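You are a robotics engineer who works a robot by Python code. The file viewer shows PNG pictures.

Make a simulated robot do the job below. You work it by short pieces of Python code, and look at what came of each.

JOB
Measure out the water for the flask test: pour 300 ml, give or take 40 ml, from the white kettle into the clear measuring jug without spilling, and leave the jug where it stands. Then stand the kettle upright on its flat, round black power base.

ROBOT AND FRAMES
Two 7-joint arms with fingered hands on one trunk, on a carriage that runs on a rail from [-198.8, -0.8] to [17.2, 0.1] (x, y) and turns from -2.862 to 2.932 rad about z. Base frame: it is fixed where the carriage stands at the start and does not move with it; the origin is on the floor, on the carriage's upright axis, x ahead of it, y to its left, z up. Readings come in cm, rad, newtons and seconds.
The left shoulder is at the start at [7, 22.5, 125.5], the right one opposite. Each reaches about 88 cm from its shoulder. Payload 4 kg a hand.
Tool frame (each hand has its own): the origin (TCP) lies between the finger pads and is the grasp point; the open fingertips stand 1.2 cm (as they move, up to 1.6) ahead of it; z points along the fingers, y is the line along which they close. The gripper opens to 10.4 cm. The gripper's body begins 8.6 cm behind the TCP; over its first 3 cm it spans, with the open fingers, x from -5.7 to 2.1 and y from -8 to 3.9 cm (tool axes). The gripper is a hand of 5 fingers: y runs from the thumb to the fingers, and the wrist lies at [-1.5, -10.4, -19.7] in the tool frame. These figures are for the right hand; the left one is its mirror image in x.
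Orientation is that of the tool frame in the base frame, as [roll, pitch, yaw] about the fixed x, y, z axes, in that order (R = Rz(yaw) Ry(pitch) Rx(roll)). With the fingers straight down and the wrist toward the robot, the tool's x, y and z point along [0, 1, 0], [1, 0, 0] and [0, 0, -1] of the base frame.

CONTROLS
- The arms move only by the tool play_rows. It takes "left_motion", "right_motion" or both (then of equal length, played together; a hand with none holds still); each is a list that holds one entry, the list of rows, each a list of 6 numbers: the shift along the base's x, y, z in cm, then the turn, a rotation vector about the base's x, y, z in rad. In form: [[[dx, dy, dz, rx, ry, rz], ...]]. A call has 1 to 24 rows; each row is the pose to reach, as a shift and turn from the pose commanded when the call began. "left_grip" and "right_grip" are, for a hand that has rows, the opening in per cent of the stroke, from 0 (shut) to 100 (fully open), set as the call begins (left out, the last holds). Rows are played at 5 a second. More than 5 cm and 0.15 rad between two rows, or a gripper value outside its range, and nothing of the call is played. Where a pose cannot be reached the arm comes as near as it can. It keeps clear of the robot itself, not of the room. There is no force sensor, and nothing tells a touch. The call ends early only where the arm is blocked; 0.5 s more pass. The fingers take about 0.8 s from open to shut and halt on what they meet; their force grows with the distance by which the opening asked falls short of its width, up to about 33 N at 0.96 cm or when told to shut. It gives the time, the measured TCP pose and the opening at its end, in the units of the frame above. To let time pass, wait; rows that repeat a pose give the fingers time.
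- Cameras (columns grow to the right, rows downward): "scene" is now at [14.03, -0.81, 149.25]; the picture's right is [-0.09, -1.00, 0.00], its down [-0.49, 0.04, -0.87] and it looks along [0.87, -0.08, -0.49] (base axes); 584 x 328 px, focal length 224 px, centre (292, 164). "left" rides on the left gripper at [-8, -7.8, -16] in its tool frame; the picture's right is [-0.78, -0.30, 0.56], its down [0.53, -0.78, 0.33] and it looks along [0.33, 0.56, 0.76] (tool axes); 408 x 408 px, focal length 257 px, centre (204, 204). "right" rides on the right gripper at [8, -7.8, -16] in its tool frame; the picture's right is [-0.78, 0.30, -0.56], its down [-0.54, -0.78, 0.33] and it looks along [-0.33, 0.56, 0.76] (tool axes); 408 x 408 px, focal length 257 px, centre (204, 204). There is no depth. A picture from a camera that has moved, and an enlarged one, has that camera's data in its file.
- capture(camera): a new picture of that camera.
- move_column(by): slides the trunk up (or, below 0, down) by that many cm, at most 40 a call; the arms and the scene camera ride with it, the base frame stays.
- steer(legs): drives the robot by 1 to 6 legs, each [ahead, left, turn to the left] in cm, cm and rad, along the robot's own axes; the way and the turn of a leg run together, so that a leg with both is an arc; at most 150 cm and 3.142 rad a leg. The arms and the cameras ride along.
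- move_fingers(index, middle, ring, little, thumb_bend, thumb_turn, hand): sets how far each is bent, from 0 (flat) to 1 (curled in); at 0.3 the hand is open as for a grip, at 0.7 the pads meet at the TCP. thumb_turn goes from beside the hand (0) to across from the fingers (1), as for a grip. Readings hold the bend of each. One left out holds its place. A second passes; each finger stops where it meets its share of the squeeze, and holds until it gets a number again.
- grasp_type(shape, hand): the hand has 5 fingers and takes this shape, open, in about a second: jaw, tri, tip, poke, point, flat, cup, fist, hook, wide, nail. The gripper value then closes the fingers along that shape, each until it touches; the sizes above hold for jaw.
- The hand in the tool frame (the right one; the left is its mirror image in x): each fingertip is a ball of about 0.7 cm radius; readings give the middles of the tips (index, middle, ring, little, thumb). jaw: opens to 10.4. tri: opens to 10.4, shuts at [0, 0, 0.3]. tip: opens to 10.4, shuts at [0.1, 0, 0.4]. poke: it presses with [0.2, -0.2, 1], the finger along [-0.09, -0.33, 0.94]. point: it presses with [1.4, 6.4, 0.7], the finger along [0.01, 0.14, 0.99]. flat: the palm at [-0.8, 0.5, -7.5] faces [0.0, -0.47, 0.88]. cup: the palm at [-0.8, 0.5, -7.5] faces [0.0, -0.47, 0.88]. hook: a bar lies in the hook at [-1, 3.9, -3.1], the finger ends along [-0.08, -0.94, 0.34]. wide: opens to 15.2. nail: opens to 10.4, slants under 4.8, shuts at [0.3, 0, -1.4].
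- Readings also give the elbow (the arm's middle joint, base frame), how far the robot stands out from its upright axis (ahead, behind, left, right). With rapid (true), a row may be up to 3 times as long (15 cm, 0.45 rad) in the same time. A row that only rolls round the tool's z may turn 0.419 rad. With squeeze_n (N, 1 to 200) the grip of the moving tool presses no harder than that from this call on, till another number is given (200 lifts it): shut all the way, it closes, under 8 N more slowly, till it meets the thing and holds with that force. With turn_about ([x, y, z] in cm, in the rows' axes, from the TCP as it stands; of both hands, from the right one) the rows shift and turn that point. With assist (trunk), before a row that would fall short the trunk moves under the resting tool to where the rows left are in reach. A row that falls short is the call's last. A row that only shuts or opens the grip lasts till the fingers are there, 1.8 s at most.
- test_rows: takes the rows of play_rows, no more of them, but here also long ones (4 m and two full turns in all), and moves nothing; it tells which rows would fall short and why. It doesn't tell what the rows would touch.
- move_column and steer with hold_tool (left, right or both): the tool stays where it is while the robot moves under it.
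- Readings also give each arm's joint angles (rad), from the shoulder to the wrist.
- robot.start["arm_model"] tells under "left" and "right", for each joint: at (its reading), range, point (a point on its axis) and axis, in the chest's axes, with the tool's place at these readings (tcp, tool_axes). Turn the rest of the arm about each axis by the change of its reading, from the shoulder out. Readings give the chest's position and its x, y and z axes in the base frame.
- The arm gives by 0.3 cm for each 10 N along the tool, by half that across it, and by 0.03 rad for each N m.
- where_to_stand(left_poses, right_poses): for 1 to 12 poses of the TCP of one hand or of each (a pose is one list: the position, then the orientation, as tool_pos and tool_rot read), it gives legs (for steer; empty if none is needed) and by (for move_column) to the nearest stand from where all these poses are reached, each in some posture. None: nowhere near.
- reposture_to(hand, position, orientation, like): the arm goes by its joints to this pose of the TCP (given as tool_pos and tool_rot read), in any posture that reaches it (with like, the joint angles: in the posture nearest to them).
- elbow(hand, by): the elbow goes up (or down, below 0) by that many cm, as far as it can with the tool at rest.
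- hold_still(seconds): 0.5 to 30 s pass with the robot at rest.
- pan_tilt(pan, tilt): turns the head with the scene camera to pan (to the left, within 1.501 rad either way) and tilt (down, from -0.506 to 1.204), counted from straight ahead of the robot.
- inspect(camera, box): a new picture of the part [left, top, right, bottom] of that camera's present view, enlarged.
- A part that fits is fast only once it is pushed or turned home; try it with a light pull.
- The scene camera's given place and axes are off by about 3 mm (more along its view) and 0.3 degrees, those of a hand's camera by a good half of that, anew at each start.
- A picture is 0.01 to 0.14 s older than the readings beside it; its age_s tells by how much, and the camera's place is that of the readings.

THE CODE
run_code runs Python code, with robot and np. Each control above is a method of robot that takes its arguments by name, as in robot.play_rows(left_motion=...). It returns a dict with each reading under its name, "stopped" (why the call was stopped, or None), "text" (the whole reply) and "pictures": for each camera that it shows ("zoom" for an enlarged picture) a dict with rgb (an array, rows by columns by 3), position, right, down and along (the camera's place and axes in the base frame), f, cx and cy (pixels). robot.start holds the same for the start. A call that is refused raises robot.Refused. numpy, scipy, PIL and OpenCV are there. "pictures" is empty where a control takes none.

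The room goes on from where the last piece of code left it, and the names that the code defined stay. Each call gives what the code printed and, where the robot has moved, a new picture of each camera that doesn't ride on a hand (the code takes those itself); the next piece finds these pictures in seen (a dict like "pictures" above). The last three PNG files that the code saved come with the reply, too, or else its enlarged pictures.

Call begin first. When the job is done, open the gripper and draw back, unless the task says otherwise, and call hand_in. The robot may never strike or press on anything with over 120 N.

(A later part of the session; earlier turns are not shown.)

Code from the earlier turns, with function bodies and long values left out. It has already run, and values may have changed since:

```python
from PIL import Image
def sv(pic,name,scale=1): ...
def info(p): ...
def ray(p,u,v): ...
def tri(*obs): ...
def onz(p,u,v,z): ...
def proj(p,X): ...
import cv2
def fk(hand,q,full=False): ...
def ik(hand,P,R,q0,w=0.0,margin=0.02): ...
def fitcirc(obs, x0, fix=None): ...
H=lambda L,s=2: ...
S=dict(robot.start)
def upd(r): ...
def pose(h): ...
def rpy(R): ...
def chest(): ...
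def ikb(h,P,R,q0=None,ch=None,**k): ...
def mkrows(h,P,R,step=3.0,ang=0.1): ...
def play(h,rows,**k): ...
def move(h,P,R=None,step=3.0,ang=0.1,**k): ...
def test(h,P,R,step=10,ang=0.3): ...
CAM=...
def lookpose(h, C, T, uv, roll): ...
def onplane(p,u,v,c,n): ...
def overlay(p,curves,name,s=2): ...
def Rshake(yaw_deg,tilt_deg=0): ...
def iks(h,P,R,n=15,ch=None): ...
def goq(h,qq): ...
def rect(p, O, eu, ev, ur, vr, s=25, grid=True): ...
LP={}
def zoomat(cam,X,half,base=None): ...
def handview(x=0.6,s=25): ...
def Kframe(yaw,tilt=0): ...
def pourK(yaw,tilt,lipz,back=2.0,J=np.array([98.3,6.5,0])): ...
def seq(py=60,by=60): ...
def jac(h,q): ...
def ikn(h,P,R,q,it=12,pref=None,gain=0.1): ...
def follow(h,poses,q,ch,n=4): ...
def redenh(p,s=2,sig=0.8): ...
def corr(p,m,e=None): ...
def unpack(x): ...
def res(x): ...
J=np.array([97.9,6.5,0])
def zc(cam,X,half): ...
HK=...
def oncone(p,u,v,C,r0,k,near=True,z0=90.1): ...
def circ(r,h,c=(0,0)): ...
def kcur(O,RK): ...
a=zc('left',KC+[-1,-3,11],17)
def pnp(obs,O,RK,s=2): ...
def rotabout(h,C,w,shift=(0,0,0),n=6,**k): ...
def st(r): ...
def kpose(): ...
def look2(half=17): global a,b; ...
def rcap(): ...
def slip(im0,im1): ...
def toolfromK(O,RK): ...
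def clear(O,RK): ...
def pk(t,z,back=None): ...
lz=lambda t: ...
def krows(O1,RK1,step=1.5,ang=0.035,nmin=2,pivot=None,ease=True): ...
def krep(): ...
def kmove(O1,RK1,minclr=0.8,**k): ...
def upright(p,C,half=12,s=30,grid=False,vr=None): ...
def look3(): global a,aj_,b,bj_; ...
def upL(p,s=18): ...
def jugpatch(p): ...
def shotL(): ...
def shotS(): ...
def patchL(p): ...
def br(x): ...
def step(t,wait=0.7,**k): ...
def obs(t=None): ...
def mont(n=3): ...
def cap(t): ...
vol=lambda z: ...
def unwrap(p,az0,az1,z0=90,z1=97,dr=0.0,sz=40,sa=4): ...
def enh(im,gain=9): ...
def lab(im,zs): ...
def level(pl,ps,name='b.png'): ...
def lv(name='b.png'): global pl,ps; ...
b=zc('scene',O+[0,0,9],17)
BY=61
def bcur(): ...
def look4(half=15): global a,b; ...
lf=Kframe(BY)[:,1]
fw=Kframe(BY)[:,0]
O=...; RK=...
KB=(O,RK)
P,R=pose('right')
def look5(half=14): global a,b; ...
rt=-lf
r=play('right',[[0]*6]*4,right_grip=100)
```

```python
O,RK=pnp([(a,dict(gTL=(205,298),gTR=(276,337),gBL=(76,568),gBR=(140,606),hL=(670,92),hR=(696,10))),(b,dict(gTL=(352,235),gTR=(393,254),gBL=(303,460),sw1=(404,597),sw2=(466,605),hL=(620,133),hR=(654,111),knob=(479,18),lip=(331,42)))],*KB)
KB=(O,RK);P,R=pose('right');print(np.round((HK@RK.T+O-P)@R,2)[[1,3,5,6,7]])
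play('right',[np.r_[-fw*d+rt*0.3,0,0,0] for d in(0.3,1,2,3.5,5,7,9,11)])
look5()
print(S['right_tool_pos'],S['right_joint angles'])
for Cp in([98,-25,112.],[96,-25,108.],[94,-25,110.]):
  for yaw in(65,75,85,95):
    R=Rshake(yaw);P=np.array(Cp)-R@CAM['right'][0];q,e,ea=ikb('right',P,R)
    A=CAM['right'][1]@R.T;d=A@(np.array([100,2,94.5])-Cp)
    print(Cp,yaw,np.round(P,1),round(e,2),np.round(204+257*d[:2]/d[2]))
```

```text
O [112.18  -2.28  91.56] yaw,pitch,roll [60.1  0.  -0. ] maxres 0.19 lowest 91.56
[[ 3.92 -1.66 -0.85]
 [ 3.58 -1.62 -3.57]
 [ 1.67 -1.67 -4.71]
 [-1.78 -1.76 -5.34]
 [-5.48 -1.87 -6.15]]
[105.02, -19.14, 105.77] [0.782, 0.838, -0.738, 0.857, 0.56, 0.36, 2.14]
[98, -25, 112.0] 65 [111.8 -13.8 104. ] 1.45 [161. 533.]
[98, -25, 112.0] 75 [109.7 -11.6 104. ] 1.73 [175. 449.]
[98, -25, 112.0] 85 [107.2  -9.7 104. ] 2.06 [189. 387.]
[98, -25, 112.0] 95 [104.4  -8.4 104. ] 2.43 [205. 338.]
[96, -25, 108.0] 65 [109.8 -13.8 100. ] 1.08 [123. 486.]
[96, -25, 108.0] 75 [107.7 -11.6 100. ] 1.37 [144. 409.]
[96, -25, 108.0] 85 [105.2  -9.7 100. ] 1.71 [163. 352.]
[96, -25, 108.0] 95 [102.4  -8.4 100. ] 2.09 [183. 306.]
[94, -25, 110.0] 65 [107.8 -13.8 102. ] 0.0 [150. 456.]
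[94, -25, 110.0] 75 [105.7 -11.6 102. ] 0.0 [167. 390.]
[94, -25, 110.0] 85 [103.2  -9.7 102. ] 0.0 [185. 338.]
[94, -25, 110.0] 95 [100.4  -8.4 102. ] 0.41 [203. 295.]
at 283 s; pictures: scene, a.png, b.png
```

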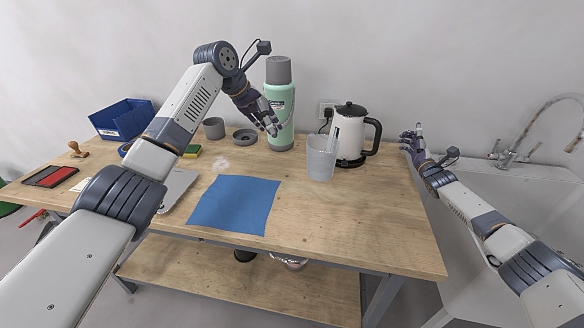

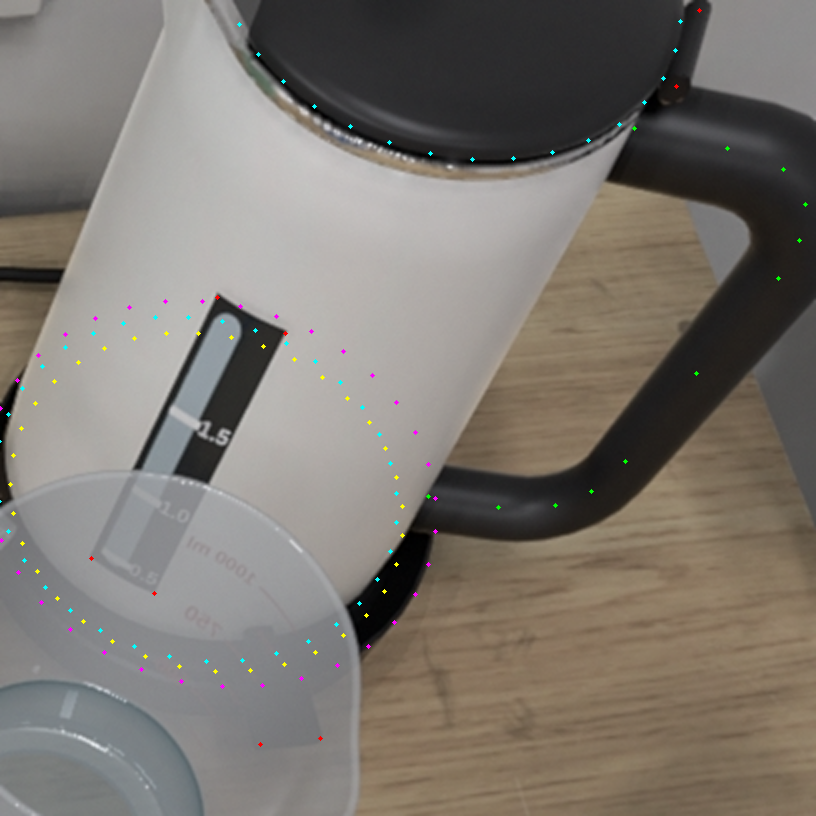

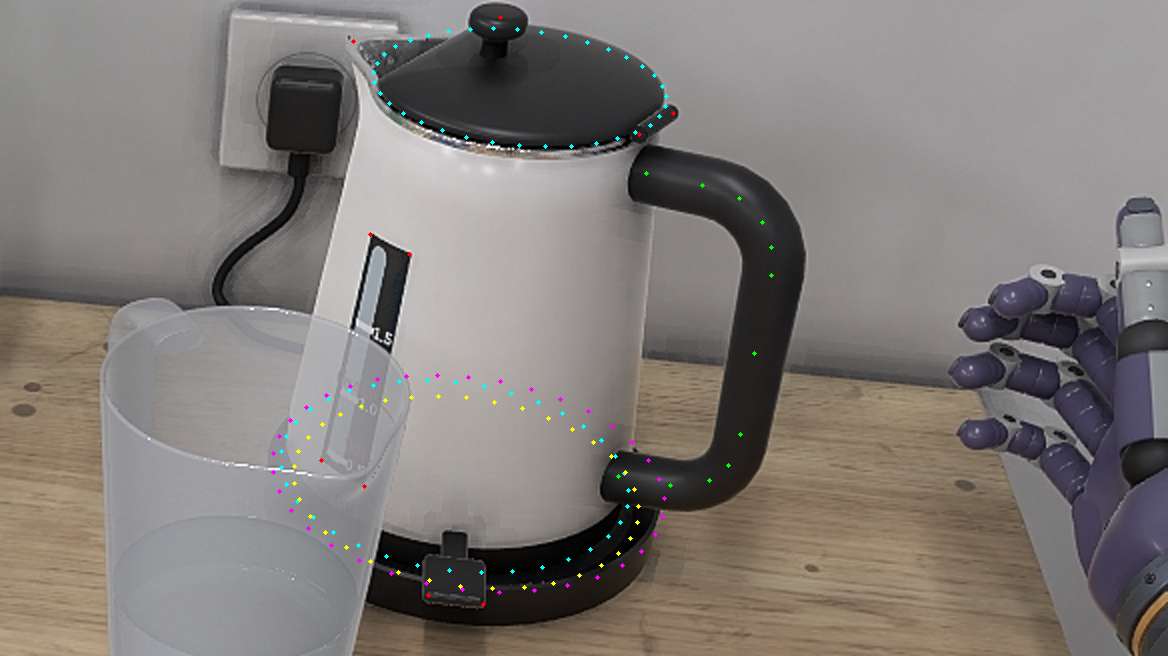

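```python
move('right',[96,-21,105],Rshake(70))
R=Rshake(97);P=np.array([90,-36,108.])-R@CAM['right'][0];print(P);print(test('right',P,R))
move('right',P,R);print(S['right_joint angles'],S['right_elbow'])
c=zc('right',[98.5,5,96],8);sv(LP['right'],'a.png',2)
Image.fromarray(upright(c,[97.9,6.5,96],7,60)).save('b.png')
d=zc('right',[110,-4,94],12);sv(d,'c.png',2)
```

```text
right at [ 96.11 -21.09 104.98] err [ 0.11 -0.09 -0.02] [ 0.002 -0.     0.002]
[ 95.79195049 -19.1686807  100.        ]
every row is in reach
right fingertips at the last pose, as now bent (base frame): [[99.3, -20.4, 100.9], [99.7, -19.7, 99.1], [99.2, -20.3, 97.3], [98.3, -21.8, 95.4], [101.3, -22.7, 105.1]]
right at [ 95.75 -19.01 100.29] err [-0.04  0.16  0.29] [-0.004  0.003 -0.012]
[1.042, 0.73, -1.269, 0.171, 0.103, 1.312, 2.735] [59.55, -30.48, 111.2]
at 286 s; pictures: scene, a.png, b.png, c.png
```

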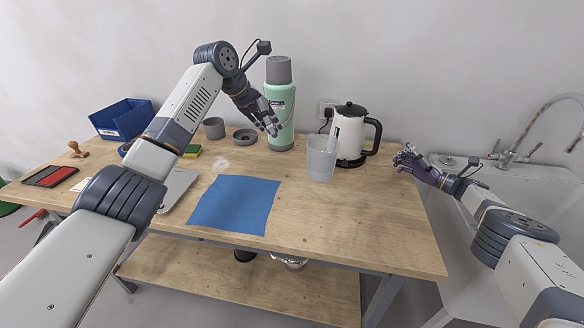

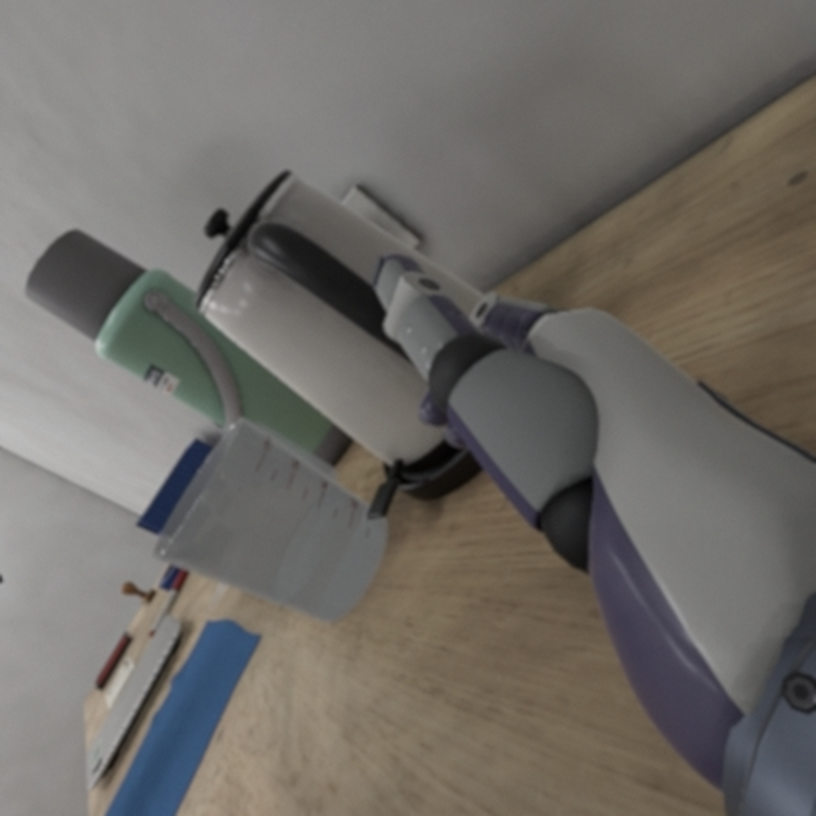

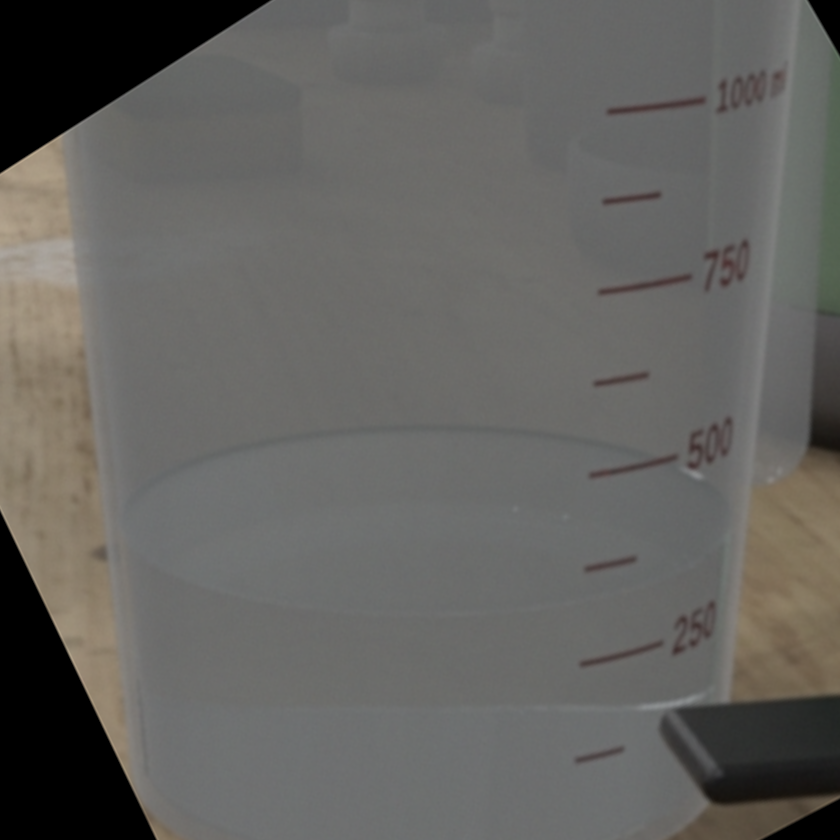

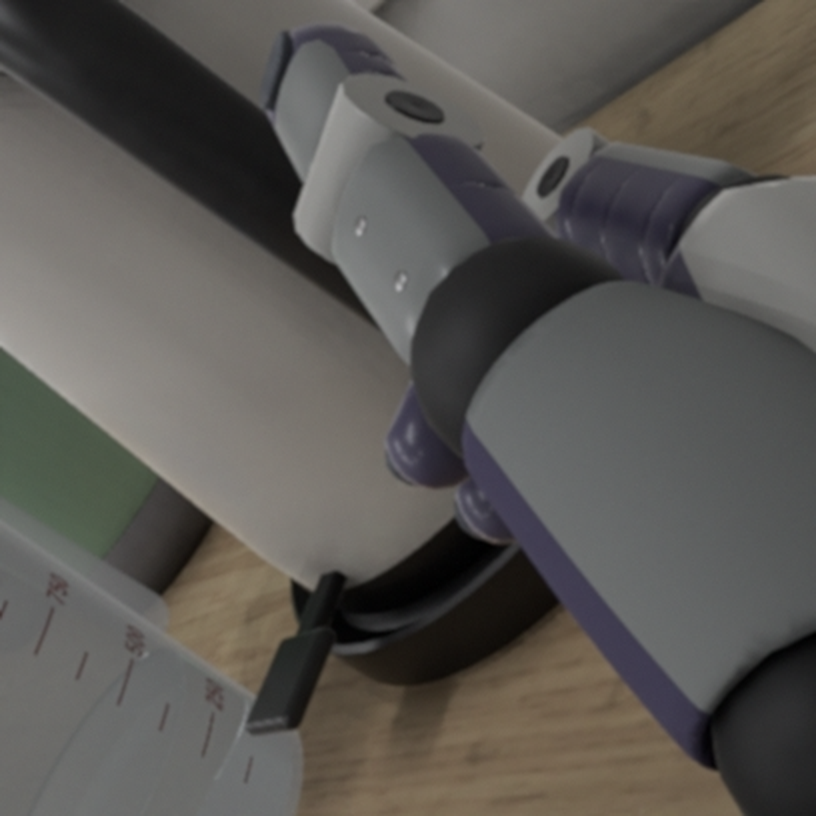

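```python
imgs=[zc('right',[99.3,3,94.5],5.5) for i in range(4)]
c2=dict(imgs[0]);c2['rgb']=np.mean([x['rgb'].astype(float) for x in imgs],0)
uo,zs=unwrap(c2,-125,-35,91,98,dr=0.2,sz=80,sa=8);ui,_=unwrap(c2,-125,-35,91,98,dr=0.0,sz=80,sa=8)
Image.fromarray(np.hstack([enh(uo,10),enh(ui,10)])).save('a.png')
col=slice(int((-73+125)*8),int((-63+125)*8))
red=(uo[:,col,0]-uo[:,col,1]).mean(1)
from scipy.signal import find_peaks
pk_=find_peaks(red,height=np.median(red)+5,distance=40)[0];print('ticks z',np.round(zs[pk_],2))
g=cv2.GaussianBlur(ui[:,col].mean((1,2))[:,None],(0,0),2)[:,0];bl=cv2.GaussianBlur((ui[:,col,2]-ui[:,col,0]).mean(1)[:,None],(0,0),2)[:,0]
for i in range(0,len(zs),4):
    if 94.1<zs[i]<95.2:print(round(zs[i],2),round(g[i],1),round(bl[i],1))
sv(c2,'b.png',2)
```

```text
ticks z [97.96 96.52 95.01 93.44 91.81]
95.2 99.8 1.1
95.15 99.7 1.0
95.1 99.6 1.0
95.05 99.5 0.5
95.0 93.3 -3.0
94.95 71.9 -9.5
94.9 70.5 -10.0
94.85 91.5 -3.8
94.8 98.2 -0.2
94.75 98.0 0.4
94.7 97.7 0.3
94.65 97.4 0.2
94.6 97.1 0.3
94.55 97.0 0.4
94.5 97.5 0.5
94.45 99.3 0.4
94.4 99.7 -0.2
94.35 98.0 -0.8
94.3 97.7 -1.0
94.25 97.7 -1.2
94.2 97.8 -1.3
94.15 97.7 -1.3
at 286 s; pictures: a.png, b.png
```

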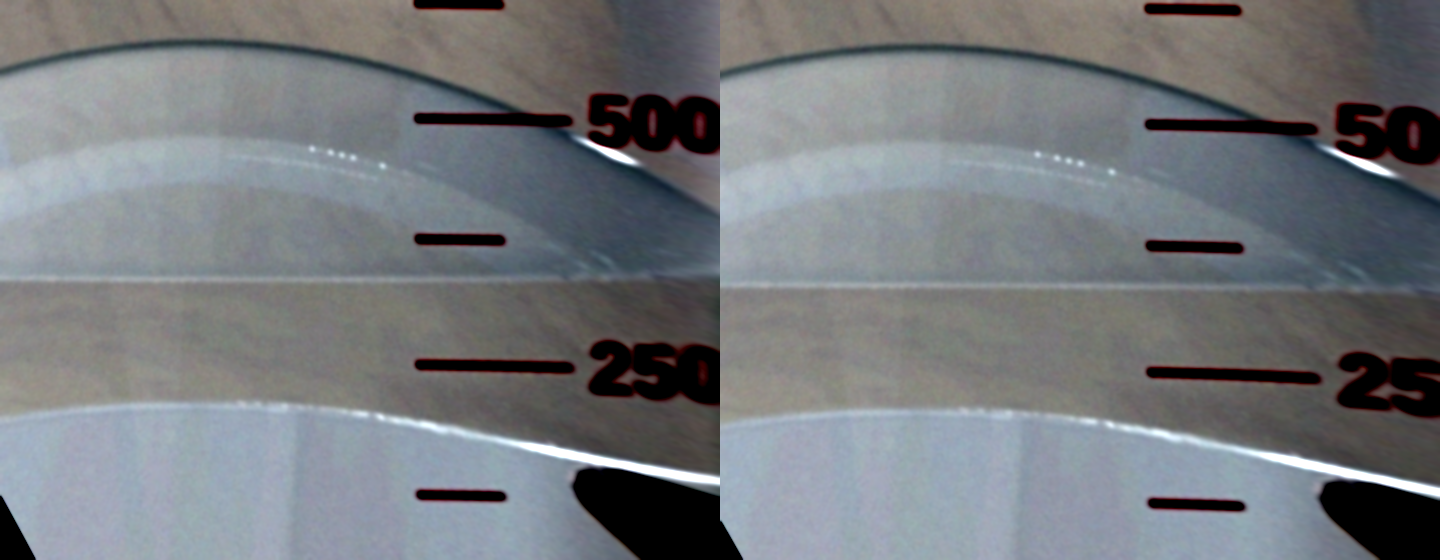

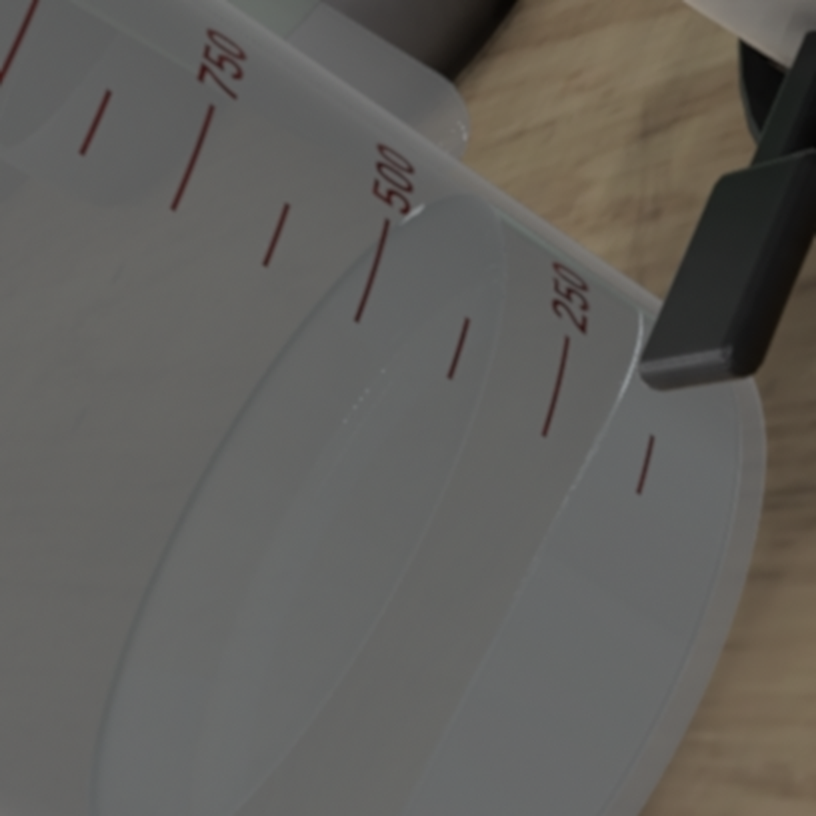

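```python
move('right',[86,-22,108],Rshake(75))
move('right',[68,-20,116],Rshake(65))
upd(robot.grasp_type(shape='jaw',hand='right'))
d=zc('left',[106,1,93],17);sv(d,'c.png',2)
move('left',[70,32,124]);move('left',[56,48,126])
upd(robot.hold_still(seconds=2))
e=zc('scene',[100,0,97],20);sv(e,'a.png',2)
f=zc('scene',[85,25,93],32);sv(f,'b.png',2)
print('jug',fitcirc([(e,[tuple(x) for x in proj(e,circ(5.9,104.58,J[:2]))[:3]])],[97.9,6.5,104.58,5.9],fix=104.58)[1])
overlay(e,kcur(*KB)+[(circ(5.91,104.58,J[:2]),(255,0,255))],'a.png')
print(S['right_gripper_width'],S['left_gripper_width'])
```

```text
right at [ 85.81 -22.05 108.2 ] err [-0.19 -0.05  0.2 ] [-0.003 -0.002 -0.004]
right at [ 68.32 -20.3  115.8 ] err [ 0.32 -0.3  -0.2 ] [ 0.005 -0.004  0.004]
left at [ 70.3   32.06 123.91] err [ 0.3   0.06 -0.09] [ 0.002  0.001 -0.002]
left at [ 55.88  47.96 126.01] err [-0.12 -0.04  0.01] [-0.002 -0.001  0.002]
jug 0.0
9.91 10.38
at 299 s; pictures: scene, c.png, b.png, a.png
```

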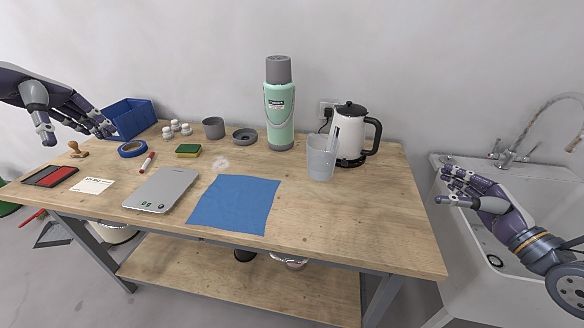

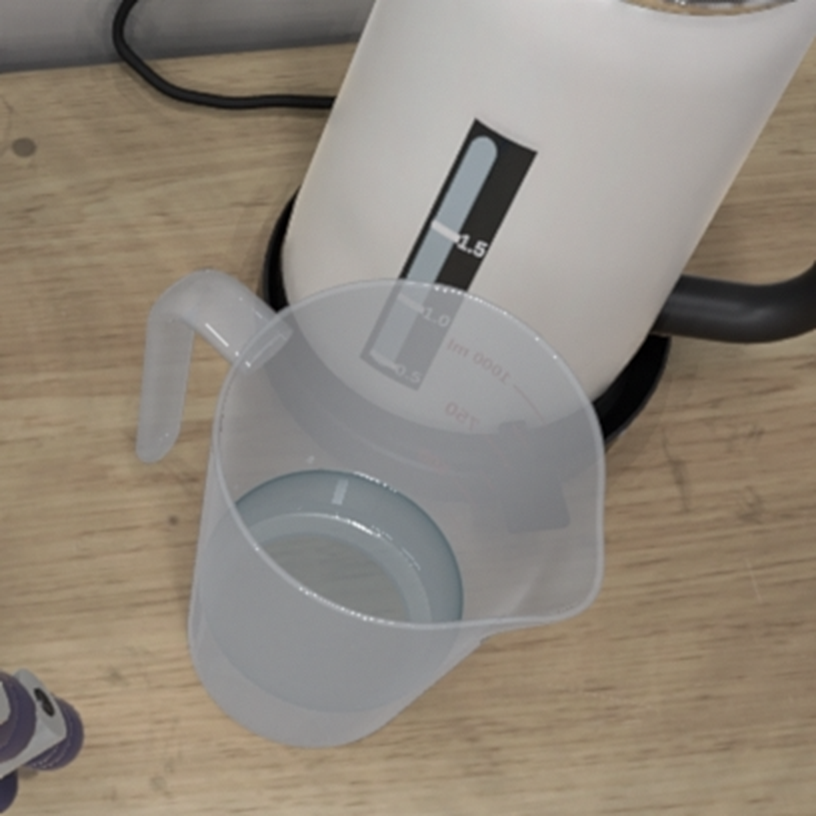

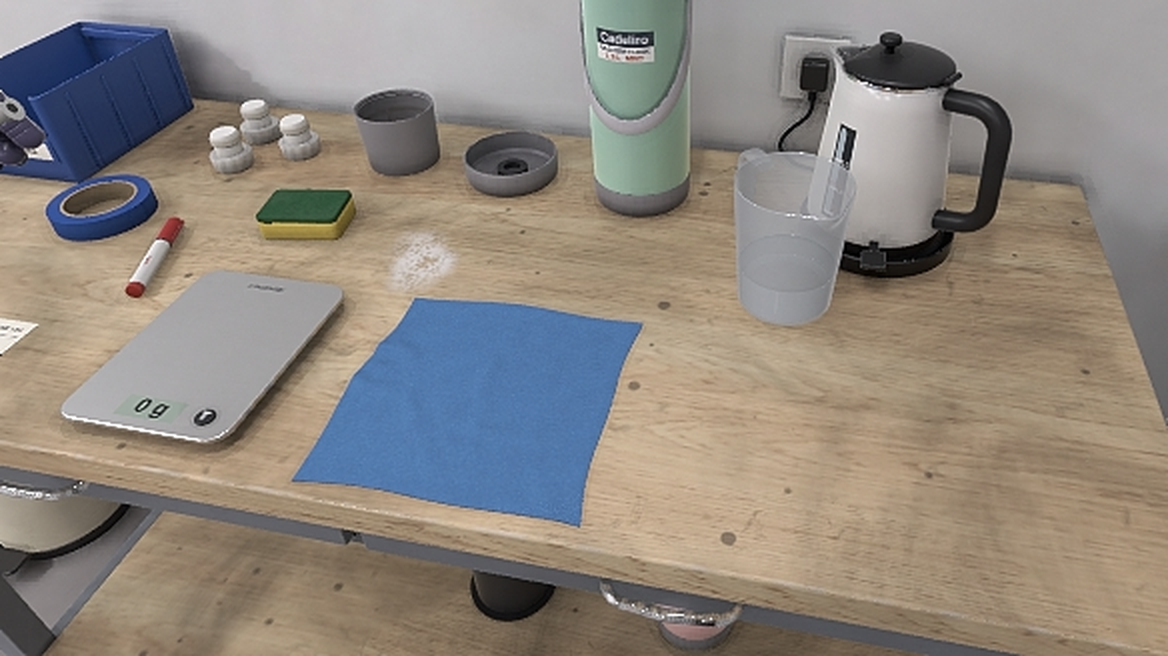

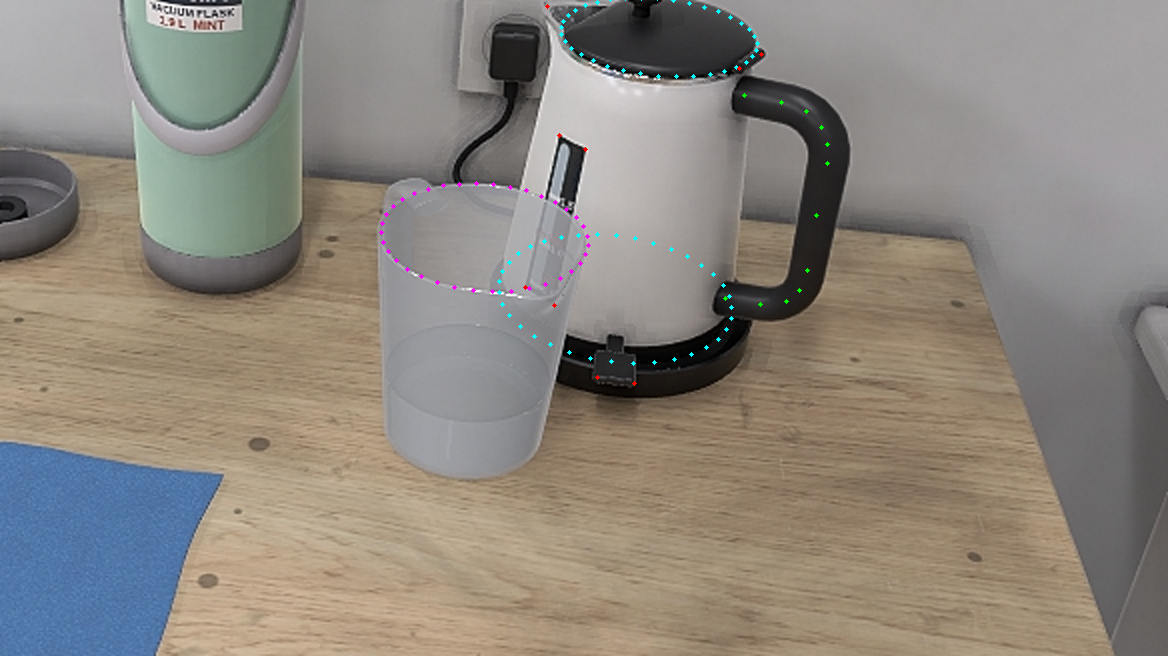

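Request:
hand_in()

```text
Handed in.
```

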